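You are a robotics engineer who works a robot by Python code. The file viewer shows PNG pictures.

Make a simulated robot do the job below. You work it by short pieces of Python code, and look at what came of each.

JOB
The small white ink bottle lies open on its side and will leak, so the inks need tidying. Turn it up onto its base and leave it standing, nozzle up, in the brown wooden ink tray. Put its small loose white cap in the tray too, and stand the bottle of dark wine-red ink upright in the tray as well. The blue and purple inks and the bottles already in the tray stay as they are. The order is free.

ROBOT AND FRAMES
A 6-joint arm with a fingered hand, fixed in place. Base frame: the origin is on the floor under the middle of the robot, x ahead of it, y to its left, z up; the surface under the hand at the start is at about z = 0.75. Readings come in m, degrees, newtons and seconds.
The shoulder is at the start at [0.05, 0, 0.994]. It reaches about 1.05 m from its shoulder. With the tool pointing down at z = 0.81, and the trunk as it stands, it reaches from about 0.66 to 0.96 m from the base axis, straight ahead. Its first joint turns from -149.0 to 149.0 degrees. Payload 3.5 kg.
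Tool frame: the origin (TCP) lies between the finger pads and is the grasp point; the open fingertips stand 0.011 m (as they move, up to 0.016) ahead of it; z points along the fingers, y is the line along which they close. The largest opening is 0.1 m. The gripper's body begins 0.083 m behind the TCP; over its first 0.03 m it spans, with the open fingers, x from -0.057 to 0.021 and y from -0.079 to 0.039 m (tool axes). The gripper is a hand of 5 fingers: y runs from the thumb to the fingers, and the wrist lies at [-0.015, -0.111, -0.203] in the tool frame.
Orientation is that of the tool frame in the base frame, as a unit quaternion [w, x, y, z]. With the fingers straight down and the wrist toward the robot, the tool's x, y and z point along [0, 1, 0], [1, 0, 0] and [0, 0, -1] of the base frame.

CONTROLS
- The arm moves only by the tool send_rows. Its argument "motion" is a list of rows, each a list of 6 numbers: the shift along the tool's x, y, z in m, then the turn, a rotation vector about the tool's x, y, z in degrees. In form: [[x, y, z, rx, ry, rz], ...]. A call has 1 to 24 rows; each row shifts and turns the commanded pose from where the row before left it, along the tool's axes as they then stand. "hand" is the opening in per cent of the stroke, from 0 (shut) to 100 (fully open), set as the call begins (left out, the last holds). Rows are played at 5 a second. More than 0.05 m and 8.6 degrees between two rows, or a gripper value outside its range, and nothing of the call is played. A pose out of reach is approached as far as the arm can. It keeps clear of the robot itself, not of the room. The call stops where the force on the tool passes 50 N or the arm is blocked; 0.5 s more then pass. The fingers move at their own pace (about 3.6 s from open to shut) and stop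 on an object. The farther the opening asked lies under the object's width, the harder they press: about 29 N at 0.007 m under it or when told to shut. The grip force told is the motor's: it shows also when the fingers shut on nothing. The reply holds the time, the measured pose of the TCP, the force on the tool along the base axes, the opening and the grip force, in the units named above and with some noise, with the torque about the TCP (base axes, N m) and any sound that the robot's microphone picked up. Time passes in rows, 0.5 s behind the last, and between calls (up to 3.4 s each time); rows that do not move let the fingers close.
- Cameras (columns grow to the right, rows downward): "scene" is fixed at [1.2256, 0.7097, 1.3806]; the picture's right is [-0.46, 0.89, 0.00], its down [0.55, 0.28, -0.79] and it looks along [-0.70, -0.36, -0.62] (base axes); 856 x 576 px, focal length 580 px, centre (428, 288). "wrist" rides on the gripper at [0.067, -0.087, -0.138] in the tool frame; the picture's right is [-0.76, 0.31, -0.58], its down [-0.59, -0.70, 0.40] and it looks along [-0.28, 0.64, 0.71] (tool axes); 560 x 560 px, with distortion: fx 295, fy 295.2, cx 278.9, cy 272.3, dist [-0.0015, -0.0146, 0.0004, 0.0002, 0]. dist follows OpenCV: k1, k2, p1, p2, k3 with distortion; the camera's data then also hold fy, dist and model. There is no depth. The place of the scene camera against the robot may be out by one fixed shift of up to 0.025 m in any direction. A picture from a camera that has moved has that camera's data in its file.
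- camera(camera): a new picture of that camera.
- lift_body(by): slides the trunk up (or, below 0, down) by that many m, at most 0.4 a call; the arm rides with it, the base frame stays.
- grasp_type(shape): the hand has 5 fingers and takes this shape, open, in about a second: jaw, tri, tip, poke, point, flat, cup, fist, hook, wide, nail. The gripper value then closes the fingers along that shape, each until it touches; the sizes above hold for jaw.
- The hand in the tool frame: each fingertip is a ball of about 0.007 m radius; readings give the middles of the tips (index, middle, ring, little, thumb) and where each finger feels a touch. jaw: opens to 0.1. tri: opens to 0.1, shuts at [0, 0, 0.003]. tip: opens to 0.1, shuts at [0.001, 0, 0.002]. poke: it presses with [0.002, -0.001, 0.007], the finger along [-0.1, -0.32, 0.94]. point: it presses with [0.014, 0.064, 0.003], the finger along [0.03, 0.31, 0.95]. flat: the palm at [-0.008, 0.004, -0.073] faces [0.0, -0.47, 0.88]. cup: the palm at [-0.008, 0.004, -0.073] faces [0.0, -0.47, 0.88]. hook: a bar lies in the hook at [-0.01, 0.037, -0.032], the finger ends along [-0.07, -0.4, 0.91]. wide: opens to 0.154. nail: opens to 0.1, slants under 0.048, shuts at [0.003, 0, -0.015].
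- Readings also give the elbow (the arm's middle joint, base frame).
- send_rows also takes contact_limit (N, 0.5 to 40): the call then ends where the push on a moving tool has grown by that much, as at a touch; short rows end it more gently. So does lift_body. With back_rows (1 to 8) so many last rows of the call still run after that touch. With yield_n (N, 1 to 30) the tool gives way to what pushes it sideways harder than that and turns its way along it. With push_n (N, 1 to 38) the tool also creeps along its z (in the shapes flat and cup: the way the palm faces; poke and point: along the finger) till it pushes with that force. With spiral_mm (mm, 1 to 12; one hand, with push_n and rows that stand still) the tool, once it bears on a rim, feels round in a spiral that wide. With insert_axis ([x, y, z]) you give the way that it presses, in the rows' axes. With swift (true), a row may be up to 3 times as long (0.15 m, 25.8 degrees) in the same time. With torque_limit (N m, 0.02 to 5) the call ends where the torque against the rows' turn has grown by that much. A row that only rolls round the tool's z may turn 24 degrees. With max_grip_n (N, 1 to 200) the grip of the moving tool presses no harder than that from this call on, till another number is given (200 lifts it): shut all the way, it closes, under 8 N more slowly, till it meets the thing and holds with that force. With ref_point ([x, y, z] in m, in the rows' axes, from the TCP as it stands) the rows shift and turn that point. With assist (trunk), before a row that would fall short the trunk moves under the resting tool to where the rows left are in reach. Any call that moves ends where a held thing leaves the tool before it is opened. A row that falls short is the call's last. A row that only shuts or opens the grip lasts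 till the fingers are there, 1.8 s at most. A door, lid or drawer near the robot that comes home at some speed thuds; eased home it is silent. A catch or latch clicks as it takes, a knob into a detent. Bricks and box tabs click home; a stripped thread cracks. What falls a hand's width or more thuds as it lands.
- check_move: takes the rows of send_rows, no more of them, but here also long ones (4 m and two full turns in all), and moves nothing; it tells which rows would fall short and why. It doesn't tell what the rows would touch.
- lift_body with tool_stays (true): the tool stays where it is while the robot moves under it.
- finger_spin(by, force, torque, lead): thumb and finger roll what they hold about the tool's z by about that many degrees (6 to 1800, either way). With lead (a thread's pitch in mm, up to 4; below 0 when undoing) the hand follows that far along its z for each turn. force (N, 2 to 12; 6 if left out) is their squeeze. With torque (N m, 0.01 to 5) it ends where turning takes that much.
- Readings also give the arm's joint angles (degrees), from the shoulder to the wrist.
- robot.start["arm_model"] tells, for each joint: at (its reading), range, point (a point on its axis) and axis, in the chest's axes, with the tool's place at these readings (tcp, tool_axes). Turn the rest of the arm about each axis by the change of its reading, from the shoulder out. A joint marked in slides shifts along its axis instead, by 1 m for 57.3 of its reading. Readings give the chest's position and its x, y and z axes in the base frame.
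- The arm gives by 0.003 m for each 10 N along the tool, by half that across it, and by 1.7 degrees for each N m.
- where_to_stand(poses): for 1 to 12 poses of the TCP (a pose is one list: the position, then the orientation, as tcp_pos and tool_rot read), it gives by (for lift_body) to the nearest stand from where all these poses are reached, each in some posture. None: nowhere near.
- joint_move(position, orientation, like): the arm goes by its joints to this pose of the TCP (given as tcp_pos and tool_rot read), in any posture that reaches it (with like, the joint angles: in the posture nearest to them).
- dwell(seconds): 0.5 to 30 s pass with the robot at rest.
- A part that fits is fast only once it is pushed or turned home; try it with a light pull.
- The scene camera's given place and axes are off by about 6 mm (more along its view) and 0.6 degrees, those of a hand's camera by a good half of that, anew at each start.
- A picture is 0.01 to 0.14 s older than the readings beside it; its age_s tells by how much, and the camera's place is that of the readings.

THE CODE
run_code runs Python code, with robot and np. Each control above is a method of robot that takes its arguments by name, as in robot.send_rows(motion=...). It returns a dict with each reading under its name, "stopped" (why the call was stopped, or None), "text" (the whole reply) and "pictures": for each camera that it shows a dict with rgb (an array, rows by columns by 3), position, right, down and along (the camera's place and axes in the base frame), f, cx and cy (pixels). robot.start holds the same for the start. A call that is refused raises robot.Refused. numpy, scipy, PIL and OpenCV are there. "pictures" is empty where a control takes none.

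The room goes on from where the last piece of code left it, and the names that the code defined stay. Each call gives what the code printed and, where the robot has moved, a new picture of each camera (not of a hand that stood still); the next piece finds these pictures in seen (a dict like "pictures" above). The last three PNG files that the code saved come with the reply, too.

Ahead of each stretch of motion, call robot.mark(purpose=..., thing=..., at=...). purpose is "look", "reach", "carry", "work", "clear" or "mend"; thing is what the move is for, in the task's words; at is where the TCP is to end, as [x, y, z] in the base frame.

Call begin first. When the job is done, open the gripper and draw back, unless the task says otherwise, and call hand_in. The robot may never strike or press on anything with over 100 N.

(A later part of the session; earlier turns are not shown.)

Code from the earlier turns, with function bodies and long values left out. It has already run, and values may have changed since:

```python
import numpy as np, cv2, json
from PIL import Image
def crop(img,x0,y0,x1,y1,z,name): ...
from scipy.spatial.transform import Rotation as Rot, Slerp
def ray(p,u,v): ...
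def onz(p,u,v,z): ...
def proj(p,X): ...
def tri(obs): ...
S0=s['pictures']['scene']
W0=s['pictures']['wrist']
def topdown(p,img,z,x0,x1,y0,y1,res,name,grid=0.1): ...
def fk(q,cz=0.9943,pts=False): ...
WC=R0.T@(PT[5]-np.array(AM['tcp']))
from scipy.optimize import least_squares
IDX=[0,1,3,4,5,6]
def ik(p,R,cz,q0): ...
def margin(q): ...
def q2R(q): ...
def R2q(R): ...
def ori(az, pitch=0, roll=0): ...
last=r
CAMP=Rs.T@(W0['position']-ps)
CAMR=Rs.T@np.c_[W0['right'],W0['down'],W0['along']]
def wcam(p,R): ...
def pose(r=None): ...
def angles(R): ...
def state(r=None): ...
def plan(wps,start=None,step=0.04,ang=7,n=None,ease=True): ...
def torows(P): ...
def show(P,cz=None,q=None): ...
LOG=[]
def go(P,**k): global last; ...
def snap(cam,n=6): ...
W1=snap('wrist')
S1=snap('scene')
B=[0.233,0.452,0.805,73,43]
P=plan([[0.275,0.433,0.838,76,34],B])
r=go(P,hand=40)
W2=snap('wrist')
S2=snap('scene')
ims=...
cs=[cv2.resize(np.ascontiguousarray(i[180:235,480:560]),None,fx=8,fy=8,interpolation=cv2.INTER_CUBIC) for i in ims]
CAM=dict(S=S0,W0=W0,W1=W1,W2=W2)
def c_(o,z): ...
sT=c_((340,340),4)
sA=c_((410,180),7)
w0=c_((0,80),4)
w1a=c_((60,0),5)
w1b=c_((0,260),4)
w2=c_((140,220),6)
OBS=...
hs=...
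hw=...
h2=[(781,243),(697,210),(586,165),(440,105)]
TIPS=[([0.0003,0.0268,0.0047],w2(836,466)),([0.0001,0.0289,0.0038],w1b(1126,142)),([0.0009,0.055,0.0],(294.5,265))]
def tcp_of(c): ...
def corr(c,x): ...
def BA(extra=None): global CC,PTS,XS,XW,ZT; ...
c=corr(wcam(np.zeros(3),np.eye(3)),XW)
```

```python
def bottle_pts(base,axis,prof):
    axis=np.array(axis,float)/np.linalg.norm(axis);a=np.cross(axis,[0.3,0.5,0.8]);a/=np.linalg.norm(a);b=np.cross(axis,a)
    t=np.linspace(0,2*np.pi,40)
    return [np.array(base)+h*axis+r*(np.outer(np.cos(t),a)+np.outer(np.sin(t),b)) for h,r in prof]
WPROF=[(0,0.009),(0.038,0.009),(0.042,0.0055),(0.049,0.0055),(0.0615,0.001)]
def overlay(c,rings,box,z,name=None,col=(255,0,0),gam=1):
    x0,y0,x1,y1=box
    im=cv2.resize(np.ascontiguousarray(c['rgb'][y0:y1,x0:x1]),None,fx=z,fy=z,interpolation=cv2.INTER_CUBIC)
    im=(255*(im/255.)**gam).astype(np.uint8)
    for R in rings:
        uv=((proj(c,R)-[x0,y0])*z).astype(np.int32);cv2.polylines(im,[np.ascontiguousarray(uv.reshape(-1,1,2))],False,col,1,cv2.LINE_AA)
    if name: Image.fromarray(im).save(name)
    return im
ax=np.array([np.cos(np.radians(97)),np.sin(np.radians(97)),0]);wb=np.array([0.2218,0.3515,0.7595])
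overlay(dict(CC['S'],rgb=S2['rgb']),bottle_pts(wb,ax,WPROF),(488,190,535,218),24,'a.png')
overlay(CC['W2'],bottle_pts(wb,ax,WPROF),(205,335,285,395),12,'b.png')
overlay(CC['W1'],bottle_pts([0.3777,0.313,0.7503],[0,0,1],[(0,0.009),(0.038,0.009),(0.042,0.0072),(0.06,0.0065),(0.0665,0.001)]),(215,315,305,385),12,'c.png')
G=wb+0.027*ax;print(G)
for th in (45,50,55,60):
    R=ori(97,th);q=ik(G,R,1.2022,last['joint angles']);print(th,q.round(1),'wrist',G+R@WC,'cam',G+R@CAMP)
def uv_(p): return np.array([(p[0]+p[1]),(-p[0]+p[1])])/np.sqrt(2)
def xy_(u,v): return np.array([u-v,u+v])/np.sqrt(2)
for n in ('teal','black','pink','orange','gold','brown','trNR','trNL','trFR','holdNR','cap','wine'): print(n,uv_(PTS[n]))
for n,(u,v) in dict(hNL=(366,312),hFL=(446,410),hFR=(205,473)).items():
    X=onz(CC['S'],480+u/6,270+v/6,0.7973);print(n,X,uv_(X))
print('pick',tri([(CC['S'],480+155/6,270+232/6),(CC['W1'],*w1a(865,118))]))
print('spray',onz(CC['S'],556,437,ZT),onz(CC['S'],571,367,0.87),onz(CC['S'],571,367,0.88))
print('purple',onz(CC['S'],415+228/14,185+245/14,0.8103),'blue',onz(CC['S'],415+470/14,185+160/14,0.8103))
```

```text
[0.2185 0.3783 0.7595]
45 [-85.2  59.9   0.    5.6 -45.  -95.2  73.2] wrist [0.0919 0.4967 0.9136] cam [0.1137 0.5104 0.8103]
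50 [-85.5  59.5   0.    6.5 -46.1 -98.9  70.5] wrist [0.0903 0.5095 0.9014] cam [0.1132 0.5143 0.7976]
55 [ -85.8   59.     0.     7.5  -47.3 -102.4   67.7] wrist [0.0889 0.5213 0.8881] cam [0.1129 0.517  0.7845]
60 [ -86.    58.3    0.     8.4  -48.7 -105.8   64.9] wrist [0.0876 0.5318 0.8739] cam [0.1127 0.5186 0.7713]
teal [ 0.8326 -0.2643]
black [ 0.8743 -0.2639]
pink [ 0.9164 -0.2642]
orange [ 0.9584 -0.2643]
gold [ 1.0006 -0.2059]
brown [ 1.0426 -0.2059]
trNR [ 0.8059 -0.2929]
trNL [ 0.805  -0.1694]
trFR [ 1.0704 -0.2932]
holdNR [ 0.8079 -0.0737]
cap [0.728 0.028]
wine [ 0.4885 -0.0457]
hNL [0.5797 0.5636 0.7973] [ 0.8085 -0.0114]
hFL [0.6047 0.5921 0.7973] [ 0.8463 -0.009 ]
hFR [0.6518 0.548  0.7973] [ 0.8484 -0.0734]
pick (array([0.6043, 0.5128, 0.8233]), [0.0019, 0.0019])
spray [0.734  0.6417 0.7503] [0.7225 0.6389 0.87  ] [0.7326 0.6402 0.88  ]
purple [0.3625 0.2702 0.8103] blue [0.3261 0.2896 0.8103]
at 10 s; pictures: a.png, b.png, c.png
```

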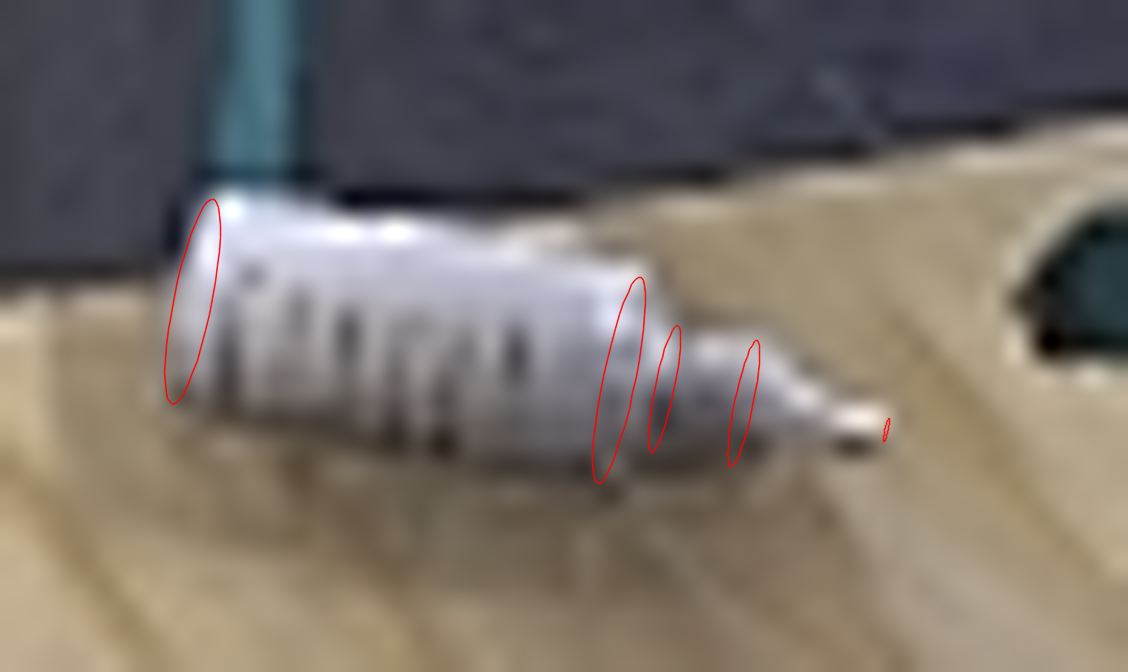

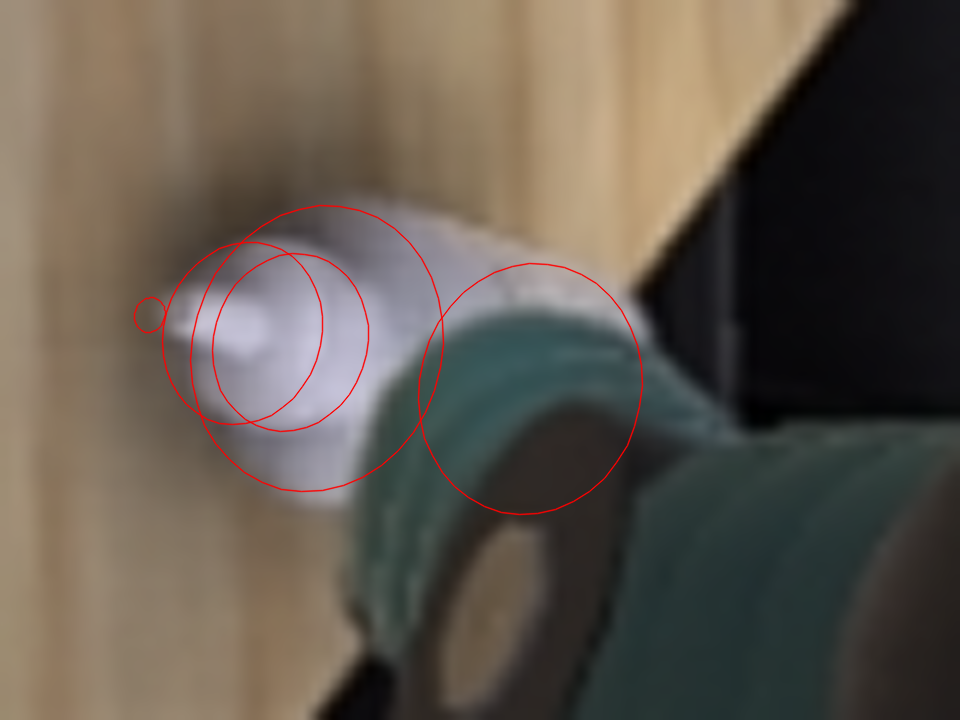

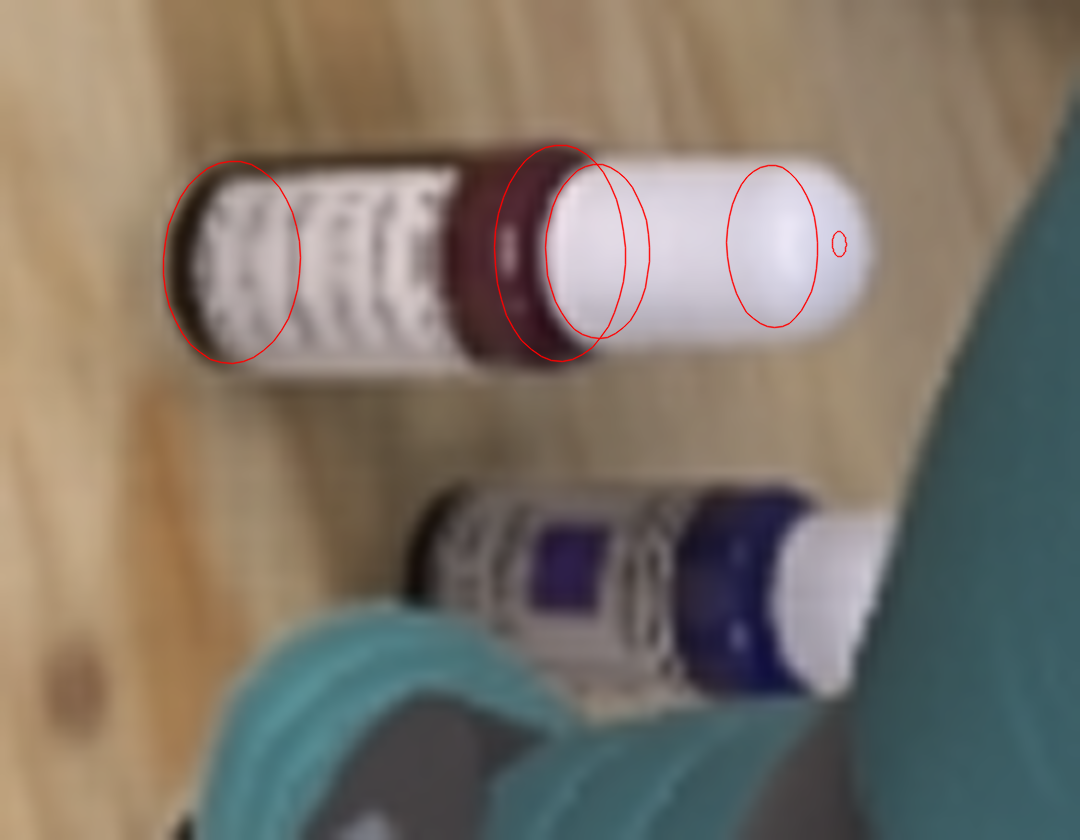

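```python
def now():
    c=robot.camera(camera='wrist')['pictures']['wrist'];p,R=tcp_of(c);return np.r_[p,angles(R)]
wb=np.array([0.2222,0.3515,0.7600]);G=wb+0.027*ax
TIPC=np.array([0.0005,-0.0005,0.0035])
Rg=ori(97,55);Tg=G-Rg@TIPC;print(Tg)
pre=Tg+[0,0,0.011]+0.003*ax
P=plan([[0.222,0.402,0.792,91,52],list(pre)+[97,55]],start=now(),step=0.025,ang=6);show(P)
print(robot.check_move(motion=torows(P))['text'])
robot.mark(purpose='reach',thing='small white ink bottle',at=[float(v) for v in Tg])
r=go(P);print(r['text'])
W3=snap('wrist');print(now())
WPROF=[(0,0.0095),(0.038,0.0095),(0.042,0.0055),(0.049,0.0055),(0.0612,0.001)]
overlay(corr(W3,XW),bottle_pts(wb,ax,WPROF),(190,270,320,400),8,'b.png',gam=0.7)
```

```text
[0.2191 0.3809 0.7624]
[ 0.234  0.451  0.806 73.115 42.583  0.087] [ -79.   69.   10.  -35. -111.   82.] wrist [0.165 0.604 0.966] [657.  87.] 
[ 0.232  0.445  0.806 75.485 43.872  0.068] [ -80.   68.   10.  -36. -110.   80.] wrist [0.157 0.598 0.963] [654.  87.] 
[ 0.229  0.432  0.804 80.245 46.416  0.034] [ -81.   67.    9.  -39. -109.   76.] wrist [0.143 0.586 0.954] [647.  88.] 
[ 0.226  0.419  0.799 85.03  48.925  0.011] [ -82.   66.    9.  -41. -108.   72.] wrist [0.127 0.571 0.944] [640.  90.] 
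[ 0.223  0.405  0.794 89.839 51.406  0.   ] [ -84.   64.    8.  -44. -107.   70.] wrist [0.112 0.555 0.932] [631.  93.] 
[ 0.22   0.391  0.782 94.671 53.847  0.   ] [ -85.   62.    8.  -46. -105.   67.] wrist [0.096 0.537 0.914] [620.  98.] 
[ 0.219  0.384  0.773 97.    55.     0.   ] [ -86.   60.    7.  -48. -103.   67.] wrist [0.089 0.527 0.902] [615. 102.] 
every row is in reach
fingertips at the last pose, as now bent (base frame): [[0.244, 0.385, 0.771], [0.202, 0.405, 0.798], [0.197, 0.402, 0.816], [0.198, 0.404, 0.828], [0.189, 0.379, 0.772]]
t 11.3 stop None state [ 0.2157  0.3851  0.7717 97.061  55.1984  0.0319] F [-0.3, -0.7, 0.2] w 0.0417 g 0.1
time_s: 11.3
tcp_pos: [0.2157, 0.3851, 0.7717]
tool_rot: [0.347, 0.587, 0.664, -0.307]
force: [-0.3, -0.7, 0.2]
ft_torque: [0.0, -0.01, -0.01]
width: 0.0417
grasp_force: 0.1
shape: tip
fingertips: [[0.0003, 0.0268, 0.0047], [-0.0081, -0.0122, -0.0323], [-0.024, -0.0178, -0.0408], [-0.0334, -0.016, -0.0495], [0.001, -0.0282, 0.0034]]
joint angles: [-85.9, 60.4, 0.0, 7.3, -47.4, -103.3, 66.6]
elbow: [0.0834, 0.4398, 0.9516]
joints allow a turn about the tool's z of: [0.0, -120.0]
trunk travel left (down, up): [-0.699, 0.011]
chest position: [-0.0018, 0.0012, 1.2022]
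chest axes: [[1.0, 0.0, 0.0017], [0.0, 1.0, -0.0018], [-0.0017, 0.0018, 1.0]]
[ 0.2176  0.3863  0.773  97.3635 55.3677  0.2731]
at 11 s; pictures: scene, wrist, b.png
```

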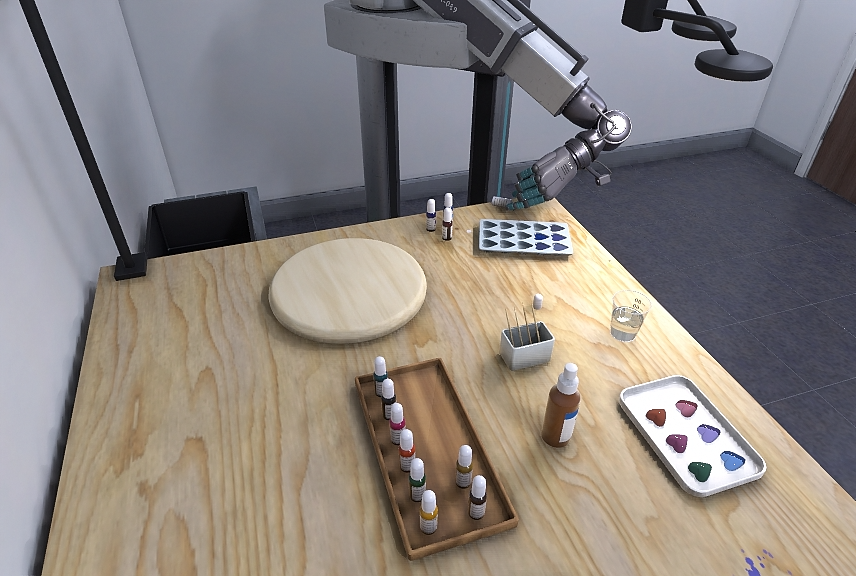

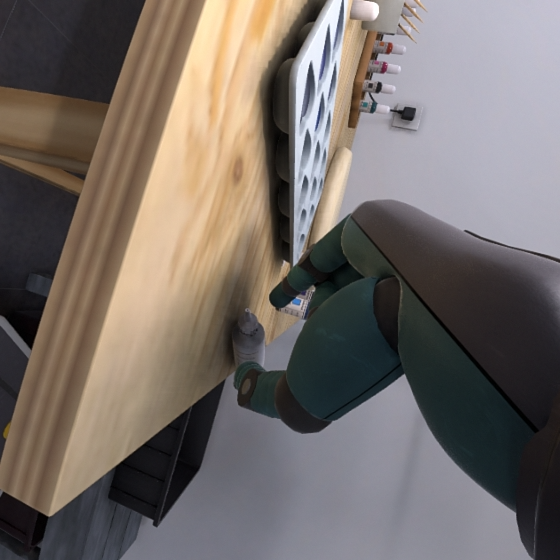

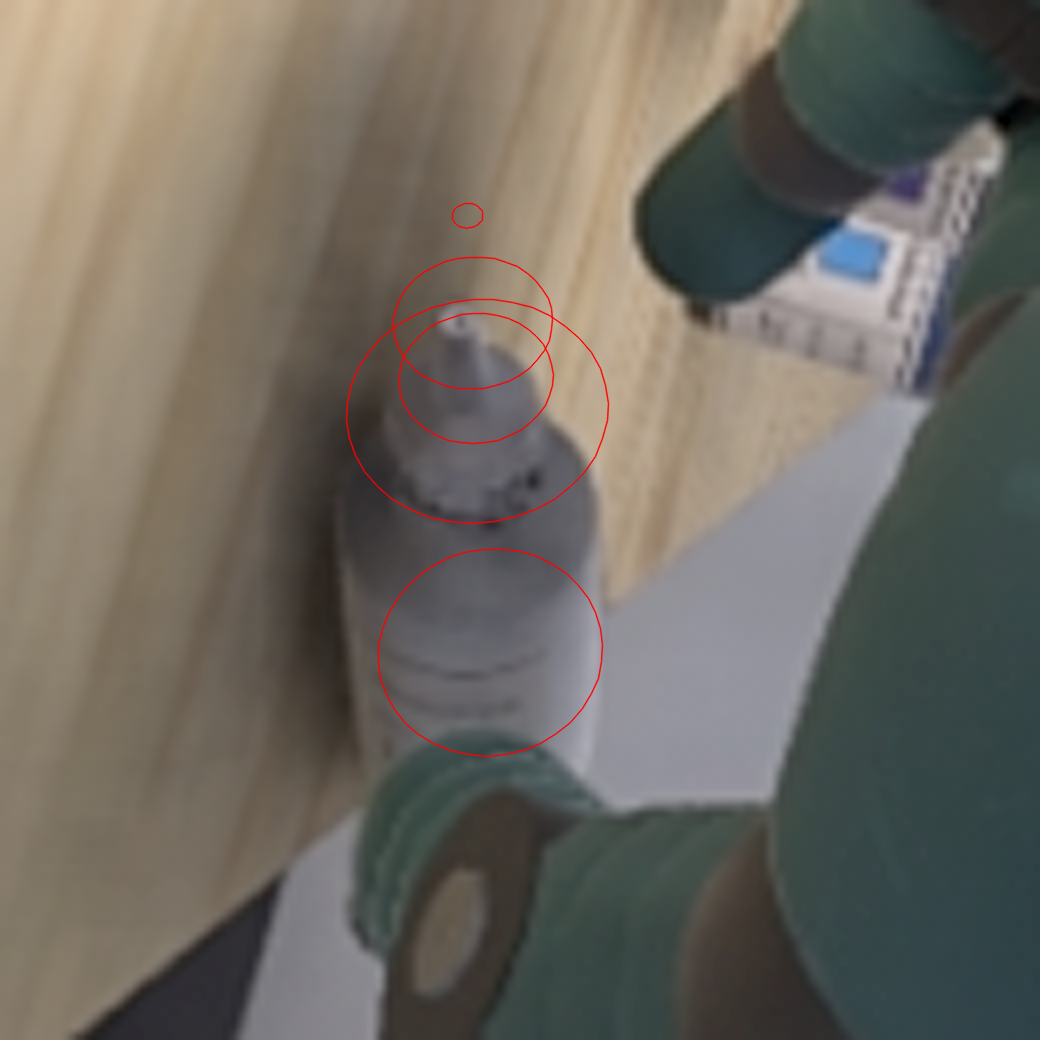

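```python
W3b=snap('wrist',3);S3=snap('scene',3);print(now())
a=overlay(corr(W3,XW),bottle_pts(wb,ax,WPROF),(210,280,300,400),7,gam=0.7)
b=overlay(corr(W3b,XW),bottle_pts(wb,ax,WPROF),(210,280,300,400),7,gam=0.7)
Image.fromarray(np.hstack([a,b])).save('b.png')
overlay(dict(CC['S'],rgb=S3['rgb']),bottle_pts(wb,ax,WPROF),(485,188,535,218),22,'a.png',gam=0.8)
c=corr(W3b,XW)
for n in ('T_knot2','T_corner','cap','teal'): print(n,proj(c,PTS[n]))
print(onz(c,247.3,310.3,0.76))
```

```text
[ 0.2176  0.3863  0.773  97.3635 55.3677  0.2731]
T_knot2 [237.7255 171.546 ]
T_corner [ 49.7115 509.6718]
cap [372.4392  11.22  ]
teal [386.3149 109.7493]
[0.2134 0.403  0.76  ]
at 11 s; pictures: b.png, a.png
```

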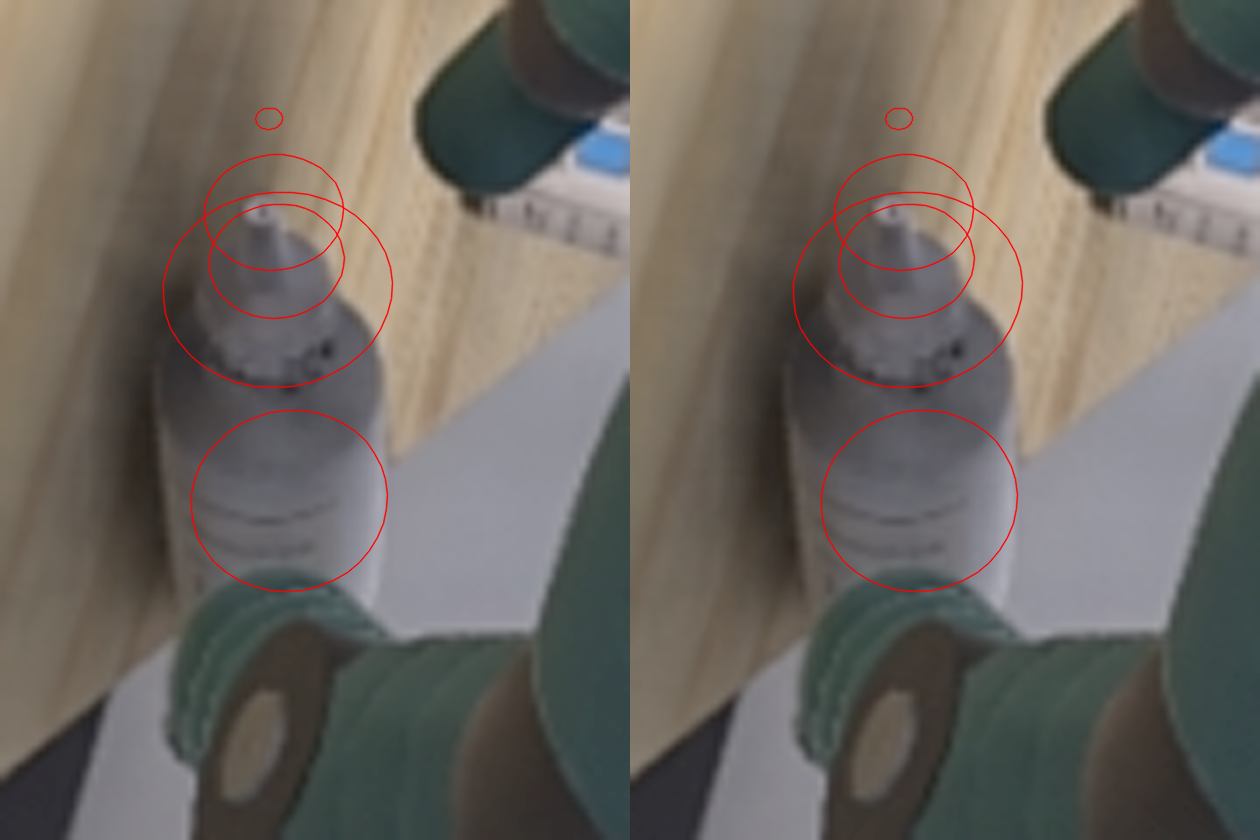

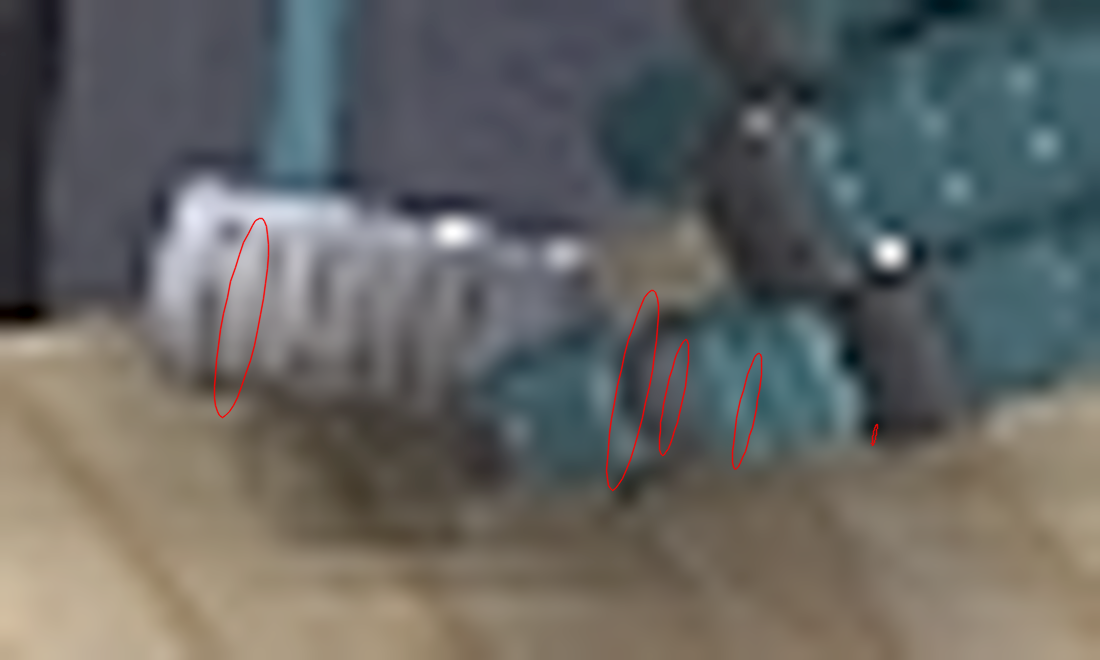

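```python
c=corr(W3b,XW)
def fitb(x):
    b=np.array([x[0],x[1],0.7598]);a=np.array([np.cos(x[2]),np.sin(x[2]),0])
    return np.r_[proj(CC['S'],b)-(485+180/22,188+283/22),proj(c,b+0.0612*a)-(247.3,310.3),proj(c,b+0.038*a)-(210+270/7,280+385/7),proj(CC['S'],b+0.038*a+[0,0,0.0095])[1]-(188+250/22)]
o=least_squares(fitb,[0.22,0.344,1.7]);print(o.x,np.degrees(o.x[2]),o.fun)
wb=np.array([o.x[0],o.x[1],0.7598]);ax=np.array([np.cos(o.x[2]),np.sin(o.x[2]),0]);azb=np.degrees(o.x[2])
overlay(c,bottle_pts(wb,ax,WPROF),(210,280,300,400),7,'b.png',gam=0.7)
overlay(dict(CC['S'],rgb=S3['rgb']),bottle_pts(wb,ax,WPROF),(485,188,535,218),22,'a.png',gam=0.8)
```

```text
[0.2167 0.3412 1.6154] 92.55683117575454 [-0.7898 -0.6667  0.0285  0.0378 -1.0211 -0.3998  0.7501]
at 11 s; pictures: b.png, a.png
```

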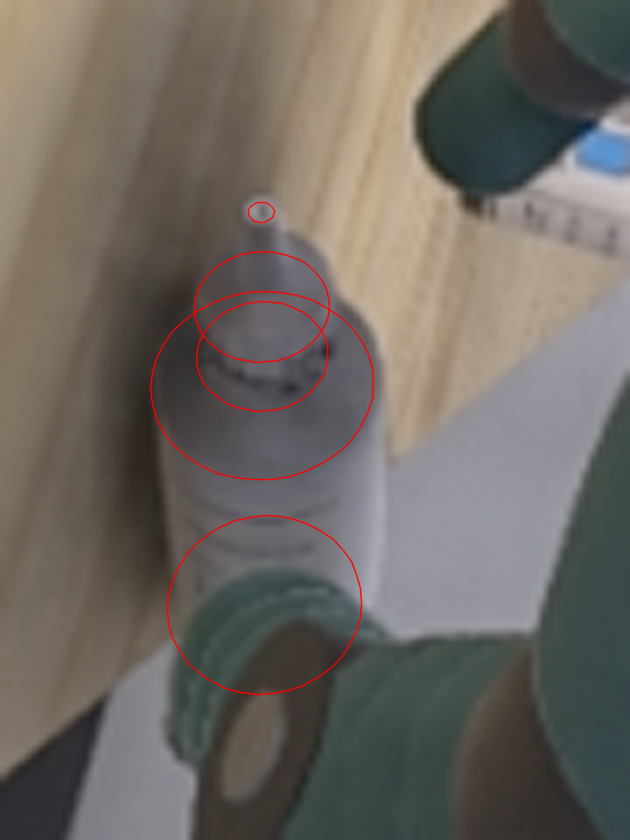

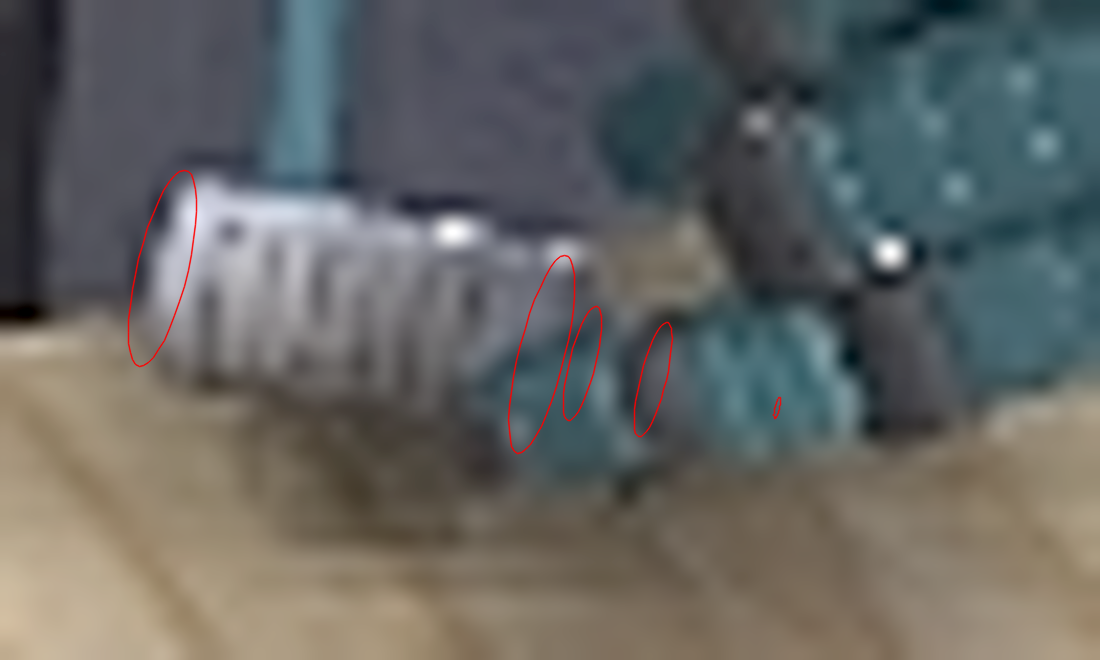

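```python
def fitb(x):
    b=np.array([x[0],x[1],x[3]]);a=np.array([np.cos(x[2]),np.sin(x[2]),0])
    return np.r_[3*(proj(CC['S'],b)-(485+180/22,188+283/22)),proj(c,b+0.0612*a)-(247.3,310.3),proj(c,b+0.038*a)-(210+270/7,280+385/7),(x[3]-0.76)/0.0005]
o=least_squares(fitb,[0.22,0.344,1.7,0.76]);print(o.x,np.degrees(o.x[2]),o.fun)
wb=np.array([o.x[0],o.x[1],0.7598]);ax=np.array([np.cos(o.x[2]),np.sin(o.x[2]),0]);azb=np.degrees(o.x[2])
G=wb+0.027*ax;Tg=G-ori(97,55.3)@TIPC;print(G,Tg)
robot.mark(purpose='reach',thing='small white ink bottle',at=[float(v) for v in Tg])
P=plan([list(Tg)+[97,55.3]],start=now(),n=3)
r=go(P,contact_limit=4);print(now())
W4=snap('wrist');S4=snap('scene')
overlay(corr(W4,XW),bottle_pts(wb,ax,WPROF),(210,270,320,400),7,'b.png',gam=0.7)
overlay(dict(CC['S'],rgb=S4['rgb']),bottle_pts(wb,ax,WPROF),(485,188,535,218),22,'a.png',gam=0.8)
```

```text
[0.218  0.3432 1.6663 0.7602] 95.47302018831945 [-0.3709 -1.0254 -0.4162  0.4042 -0.6663 -1.3249  0.4869]
[0.2155 0.3701 0.7598] [0.2156 0.3727 0.7622]
t 12.0 stop None state [ 0.2157  0.3837  0.7724 97.1703 55.0152  0.0775] F [-0.1, 0.0, 0.3] w 0.0417 g 0.0
[ 0.2175  0.385   0.7705 97.2249 55.1803  0.2294]
at 12 s; pictures: scene, wrist, b.png, a.png
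```

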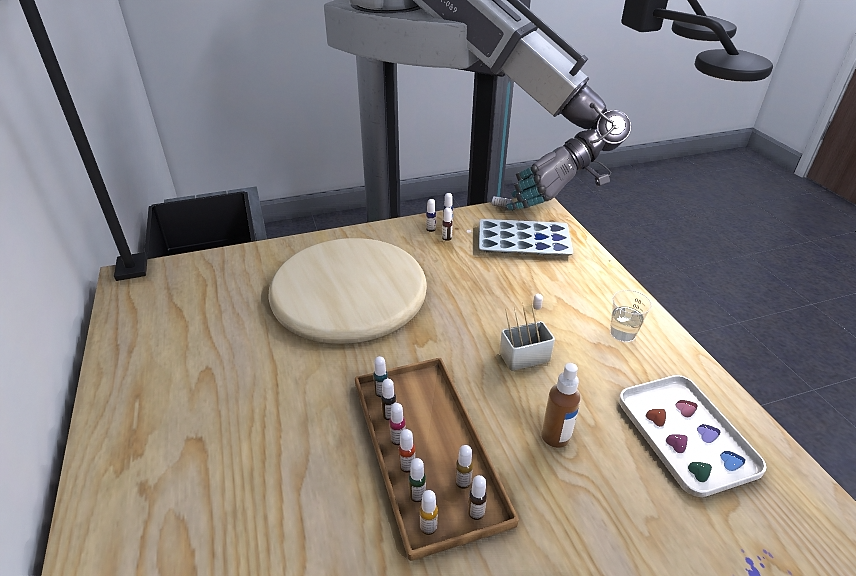

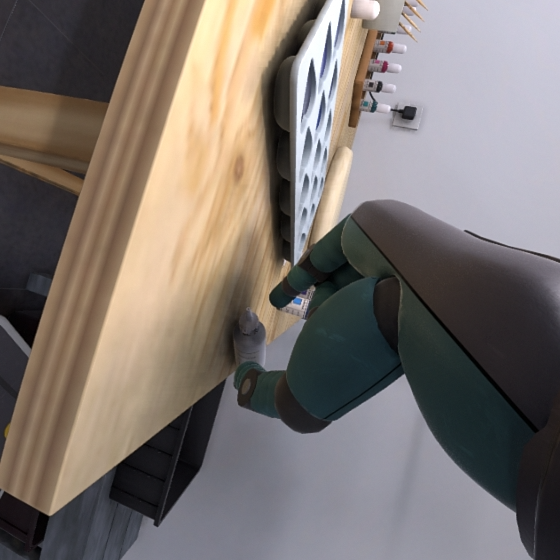

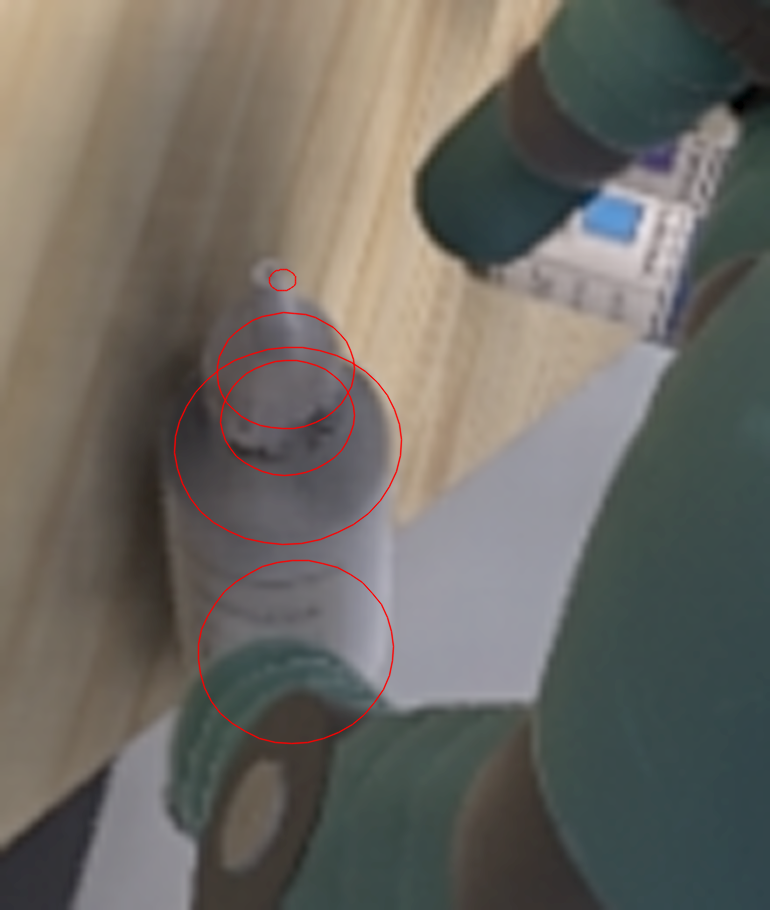

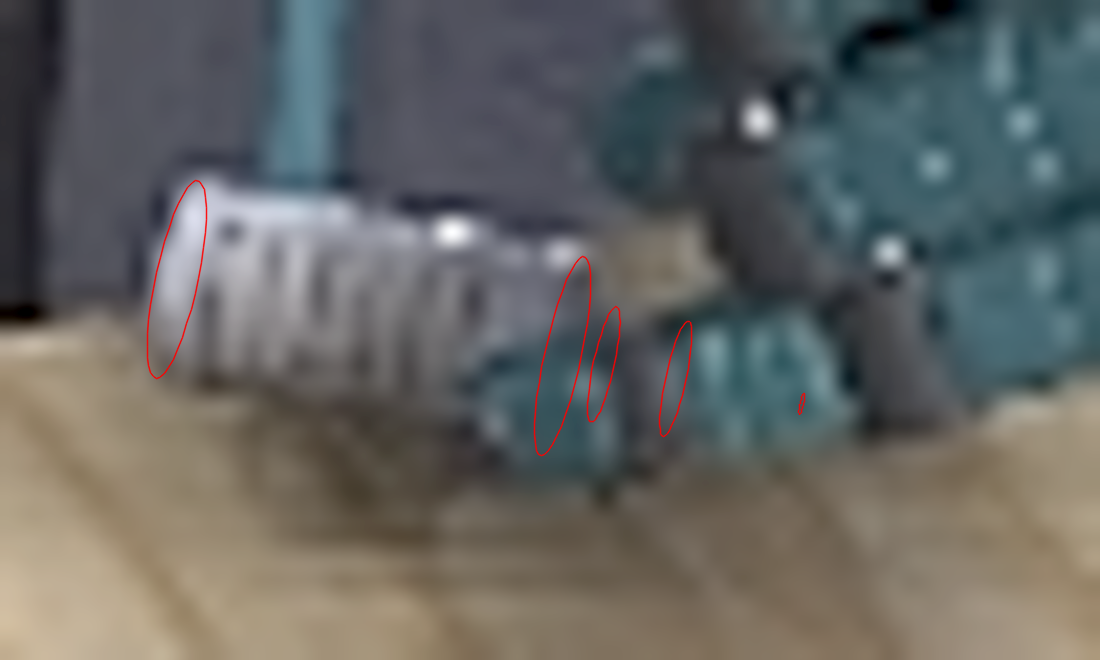

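```python
print(last['text']);print(P);print(np.array(torows(P)))
```

```text
time_s: 12.0
tcp_pos: [0.2157, 0.3837, 0.7724]
tool_rot: [0.346, 0.587, 0.665, -0.306]
force: [-0.1, 0.0, 0.3]
ft_torque: [-0.01, -0.01, 0.01]
width: 0.0417
grasp_force: 0.0
shape: tip
fingertips: [[0.0003, 0.0268, 0.0047], [-0.0081, -0.0122, -0.0323], [-0.024, -0.0178, -0.0408], [-0.0334, -0.016, -0.0495], [0.001, -0.0282, 0.0034]]
joint angles: [-85.9, 60.3, 0.0, 7.2, -47.3, -103.2, 66.8]
elbow: [0.0811, 0.4374, 0.9485]
out of reach, approached as far as the arm can: row 2 (row 2: the arm would meet the robot's body; short by 0.009 m and 0.0 degrees)
joints allow a turn about the tool's z of: [0.0, -120.0]
trunk travel left (down, up): [-0.699, 0.011]
chest position: [-0.0018, 0.0011, 1.2022]
chest axes: [[1.0, 0.0, 0.0017], [0.0, 1.0, -0.0018], [-0.0017, 0.0018, 1.0]]
[[ 0.2176  0.3863  0.773  97.3635 55.3677  0.2731]
 [ 0.2171  0.3829  0.7703 97.2726 55.3508  0.2048]
 [ 0.2161  0.3761  0.7649 97.0909 55.3169  0.0683]
 [ 0.2156  0.3727  0.7622 97.     55.3     0.    ]]
[[ 0.0003 -0.0009  0.0043  0.0065  0.0171  0.0516]
 [ 0.0007 -0.0018  0.0085  0.0129  0.0341  0.1033]
 [ 0.0003 -0.0009  0.0043  0.0064  0.017   0.0517]]
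at 12 s; pictures: none, as the robot has not moved
```

```python
P=plan([list(Tg)+[97,55.3]],start=now(),n=3)
print(robot.check_move(motion=torows(P))['text'])
poses=[list(Tg)+[97,55.3],[0.216,0.38,0.80,97,52],[0.495,0.5345,0.768,75,0],[0.3777,0.313,0.80,30,0],[0.3777,0.313,0.80,45,25],[0.3777,0.313,0.87,45,25],[*xy_(0.95,-0.205),0.785,50,-35],[*xy_(0.9,-0.205),0.80,70,0],[*xy_(0.84,-0.205),0.77,75,0]]
for cz in (1.2,1.16,1.13,1.10):
    print(cz)
    for a in poses:
        q=ik(np.array(a[:3]),ori(*a[3:]),cz,last['joint angles']);print('  ',np.round(a,3),q[IDX].round(1))
for a in poses: print(robot.where_to_stand(poses=[[float(v) for v in a[:3]]+R2q(ori(*a[3:]))])['text'])
```

```text
would fall short: row 2, 3 (row 2: the arm would meet the robot's body; short by 0.007 m and 0.0 degrees; the last pose is in reach with the trunk moved by -0.05 m; with assist the robot looks for a place from which the rows are in reach)
fingertips at the last pose, as now bent (base frame): [[0.241, 0.372, 0.762], [0.2, 0.392, 0.79], [0.195, 0.389, 0.808], [0.196, 0.391, 0.82], [0.187, 0.366, 0.763]]
1.2
   [ 0.216  0.373  0.762 97.    55.3  ] [ -86.1   59.     7.1  -47.2 -102.8   67.6]
   [ 0.216  0.38   0.8   97.    52.   ] [ -85.9   63.     5.8  -46.9 -103.    66.8]
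   [ 0.495  0.534  0.768 75.     0.   ] [-58.8  70.3  11.6 -39.8 -64.8  89.5]
   [ 0.378  0.313  0.8   30.     0.   ] [-57.3  67.6   2.2 -32.4 -87.2 124.7]
   [ 0.378  0.313  0.8   45.    25.   ] [-56.   68.5   5.5 -32.2 -98.7  96.3]
   [ 0.378  0.313  0.87  45.    25.   ] [ -56.    75.3    4.2  -33.  -104.4   92.6]
   [  0.817   0.527   0.785  50.    -35.   ] [-39.9  71.7  19.6 -49.  -42.8 120.5]
   [ 0.781  0.491  0.8   70.     0.   ] [-39.7  76.3  20.1 -36.5 -61.1  73.5]
   [ 0.739  0.449  0.77  75.     0.   ] [-38.8  72.9  16.9 -36.5 -55.   70.4]
1.16
   [ 0.216  0.373  0.762 97.    55.3  ] [ -86.1   62.4    6.   -47.8 -105.1   65.1]
   [ 0.216  0.38   0.8   97.    52.   ] [ -85.9   66.6    4.8  -47.6 -105.5   64.1]
   [ 0.495  0.534  0.768 75.     0.   ] [-58.8  73.6  10.9 -38.9 -67.3  87.3]
   [ 0.378  0.313  0.8   30.     0.   ] [-57.3  71.8   1.4 -32.4 -90.8 122.4]
   [ 0.378  0.313  0.8   45.    25.   ] [ -56.    72.3    4.7  -32.6 -101.9   94.2]
   [ 0.378  0.313  0.87  45.    25.   ] [ -56.    79.4    3.7  -33.6 -107.8   90.3]
   [  0.817   0.527   0.785  50.    -35.   ] [-39.9  74.4  18.9 -46.9 -44.6 117.6]
   [ 0.781  0.491  0.8   70.     0.   ] [-39.7  79.   19.7 -35.7 -63.2  71.7]
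   [ 0.739  0.449  0.77  75.     0.   ] [-38.8  75.8  16.3 -35.3 -57.3  68.4]
1.13
   [ 0.216  0.373  0.762 97.    55.3  ] [ -86.1   65.1    5.2  -48.4 -106.9   63. ]
   [ 0.216  0.38   0.8   97.    52.   ] [ -85.9   69.5    4.2  -48.2 -107.4   61.9]
   [ 0.495  0.534  0.768 75.     0.   ] [-58.8  76.   10.5 -38.3 -69.2  85.6]
   [ 0.378  0.313  0.8   30.     0.   ] [-57.3  75.1   0.9 -32.5 -93.5 120.7]
   [ 0.378  0.313  0.8   45.    25.   ] [ -56.    75.3    4.2  -33.  -104.4   92.6]
   [ 0.378  0.313  0.87  45.    25.   ] [ -56.    82.5    3.4  -34.2 -110.4   88.4]
   [  0.817   0.527   0.785  50.    -35.   ] [-39.9  76.5  18.5 -45.4 -46.1 115.5]
   [ 0.781  0.491  0.8   70.     0.   ] [-39.7  81.   19.4 -35.1 -64.9  70.4]
   [ 0.739  0.449  0.77  75.     0.   ] [-38.8  78.   15.9 -34.6 -59.1  66.9]
1.1
   [ 0.216  0.373  0.762 97.    55.3  ] [ -86.1   67.9    4.6  -49.1 -108.7   60.8]
   [ 0.216  0.38   0.8   97.    52.   ] [ -85.9   72.4    3.6  -49.  -109.3   59.5]
   [ 0.495  0.534  0.768 75.     0.   ] [-58.8  78.6  10.1 -37.7 -71.2  83.9]
   [ 0.378  0.313  0.8   30.     0.   ] [-57.3  78.5   0.5 -32.6 -96.4 118.8]
   [ 0.378  0.313  0.8   45.    25.   ] [ -56.    78.4    3.8  -33.5 -106.9   90.9]
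   [ 0.378  0.313  0.87  45.    25.   ] [ -56.    85.7    3.3  -35.  -113.    86.5]
   [  0.817   0.527   0.785  50.    -35.   ] [-39.9  78.6  18.1 -44.1 -47.6 113.5]
   [ 0.781  0.491  0.8   70.     0.   ] [-39.7  83.1  19.1 -34.6 -66.6  69.1]
   [ 0.739  0.449  0.77  75.     0.   ] [-38.8  80.2  15.6 -33.8 -61.   65.5]
by: -0.1
by: 0.0
by: -0.1
by: 0.0
by: 0.0
by: 0.0
by: None
by: None
by: -0.2
at 12 s; pictures: scene, wrist
```

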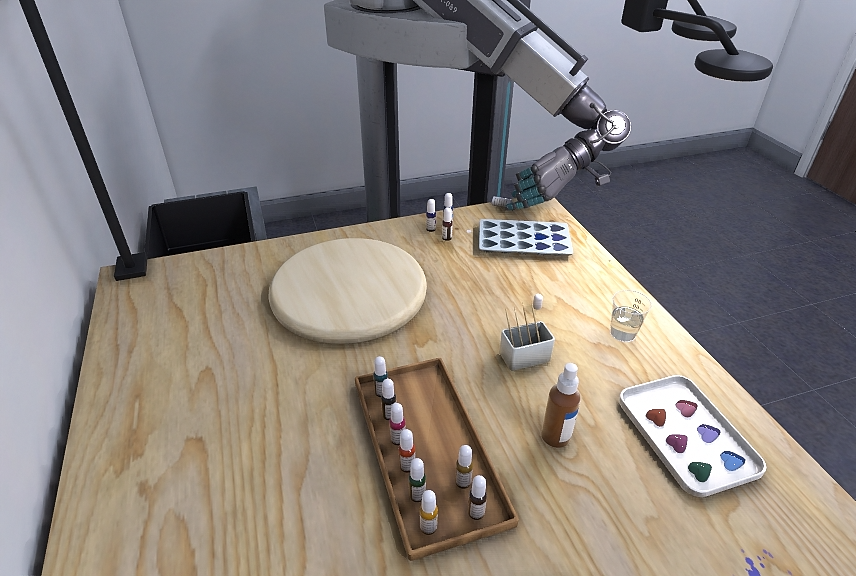

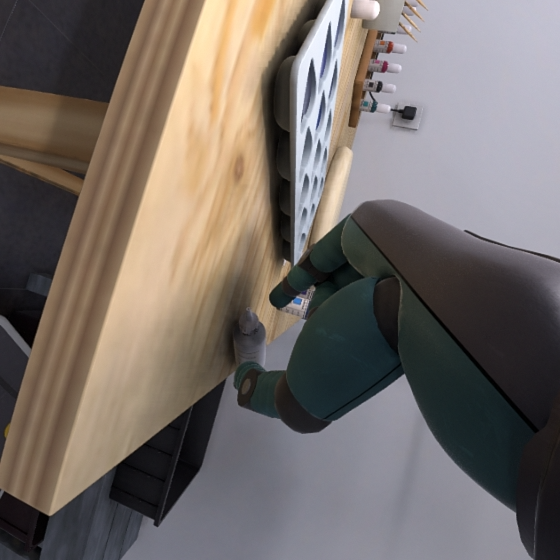

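```python
st=now()
def chk(wps):
    P=np.array([st]+[list(w)+[0]*(6-len(w)) for w in wps],float)
    return robot.check_move(motion=torows(P))['text'].split('\nfingertips')[0]
via=[[0.25,0.40,0.9,90,35],[0.45,0.45,1.0,80,0]]
for a in ([0.495,0.5345,0.768,75,0],[0.3777,0.313,0.80,30,0],[*xy_(0.84,-0.205),0.77,75,0],[*xy_(0.87,-0.205),0.80,75,-10],[*xy_(0.92,-0.205),0.785,55,-35]):
    zs=np.linspace(1.0,a[2],8)
    print(np.round(a,3),zs.round(3),chk(via+[[a[0],a[1],z,*a[3:]] for z in zs]))
```

```text
[ 0.495  0.534  0.768 75.     0.   ] [1.    0.967 0.934 0.901 0.867 0.834 0.801 0.768] every row is in reach
[ 0.378  0.313  0.8   30.     0.   ] [1.    0.971 0.943 0.914 0.886 0.857 0.829 0.8  ] would fall short: row 3, 4, 5, 6 (row 3: joint 3 at its end (1 is at the shoulder); short by 0.018 m and 5.0 degrees; another posture of the arm reaches the last pose; with assist the robot looks for a place from which the rows are in reach)
[ 0.739  0.449  0.77  75.     0.   ] [1.    0.967 0.934 0.901 0.869 0.836 0.803 0.77 ] every row is in reach
[  0.76   0.47   0.8   75.   -10.  ] [1.    0.971 0.943 0.914 0.886 0.857 0.829 0.8  ] every row is in reach
[  0.795   0.506   0.785  55.    -35.   ] [1.    0.969 0.939 0.908 0.877 0.846 0.816 0.785] every row is in reach
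at 12 s; pictures: scene, wrist
```

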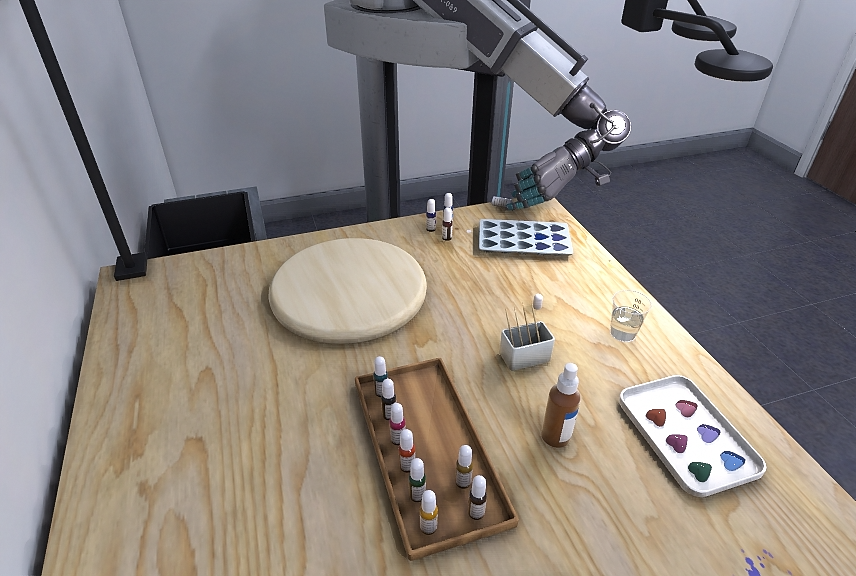

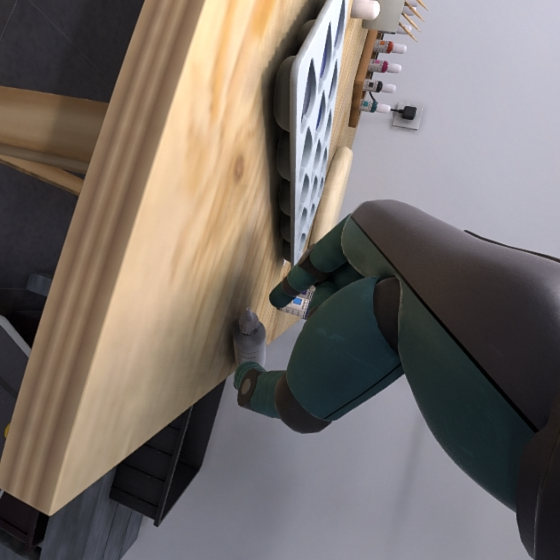

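```python
def go(P,check=True,**k):
    global last
    rows=torows(P)
    for i in range(0,len(rows),24):
        if check:
            t=robot.check_move(motion=rows[i:i+24])['text']
            if not t.startswith('every row'): raise RuntimeError(t)
        last=robot.send_rows(motion=rows[i:i+24],**k);LOG.append(last)
        if last['stopped']: break
    print('t',last['time_s'],'stop',last['stopped'],'state',state(),'F',last['force'],'w',last['width'],'g',last['grasp_force'])
    for l in last['text'].split('\n'):
        if not l.startswith(('time_s','tcp_pos','tool_rot','force:','ft_t','width','grasp_f','shape','joint','elbow','trunk','chest','fingertips:')): print('  >',l)
    return last
robot.mark(purpose='reach',thing='small white ink bottle',at=[float(v) for v in Tg])
last=robot.lift_body(by=-0.08,tool_stays=True);print(last['text']);st=now();print(st)
P=plan([list(Tg)+[96.5,55.3]],start=(st+state())/2,n=3)
r=go(P,contact_limit=4);print(now())
W4=snap('wrist');S4=snap('scene')
overlay(corr(W4,XW),bottle_pts(wb,ax,WPROF),(210,250,320,400),7,'b.png',gam=0.7)
overlay(dict(CC['S'],rgb=S4['rgb']),bottle_pts(wb,ax,WPROF),(485,188,535,218),22,'a.png',gam=0.8)
```

```text
time_s: 13.8
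tcp_pos: [0.2177, 0.384, 0.7718]
tool_rot: [0.346, 0.587, 0.665, -0.307]
force: [0.0, 0.2, 0.0]
ft_torque: [0.03, 0.02, -0.01]
width: 0.0417
grasp_force: 0.0
shape: tip
fingertips: [[0.0003, 0.0268, 0.0047], [-0.0081, -0.0122, -0.0323], [-0.024, -0.0178, -0.0408], [-0.0334, -0.016, -0.0495], [0.001, -0.0282, 0.0034]]
joint angles: [-85.8, 67.0, 0.0, 5.3, -48.7, -107.7, 61.6]
elbow: [0.0853, 0.4308, 0.939]
trunk travel left (down, up): [-0.619, 0.091]
chest position: [-0.0022, 0.0026, 1.1242]
chest axes: [[1.0, 0.0, 0.0017], [0.0, 1.0, -0.0018], [-0.0017, 0.0018, 1.0]]
[ 0.2176  0.3848  0.7713 97.1924 55.0544  0.2499]
t 15.0 stop None state [ 0.214   0.3723  0.7611 96.6412 55.306   0.0917] F [0.6, 0.3, -0.5] w 0.0417 g 0.0
[ 0.2145  0.3723  0.7607 96.661  55.2253  0.1047]
at 15 s; pictures: scene, wrist, b.png, a.png
```

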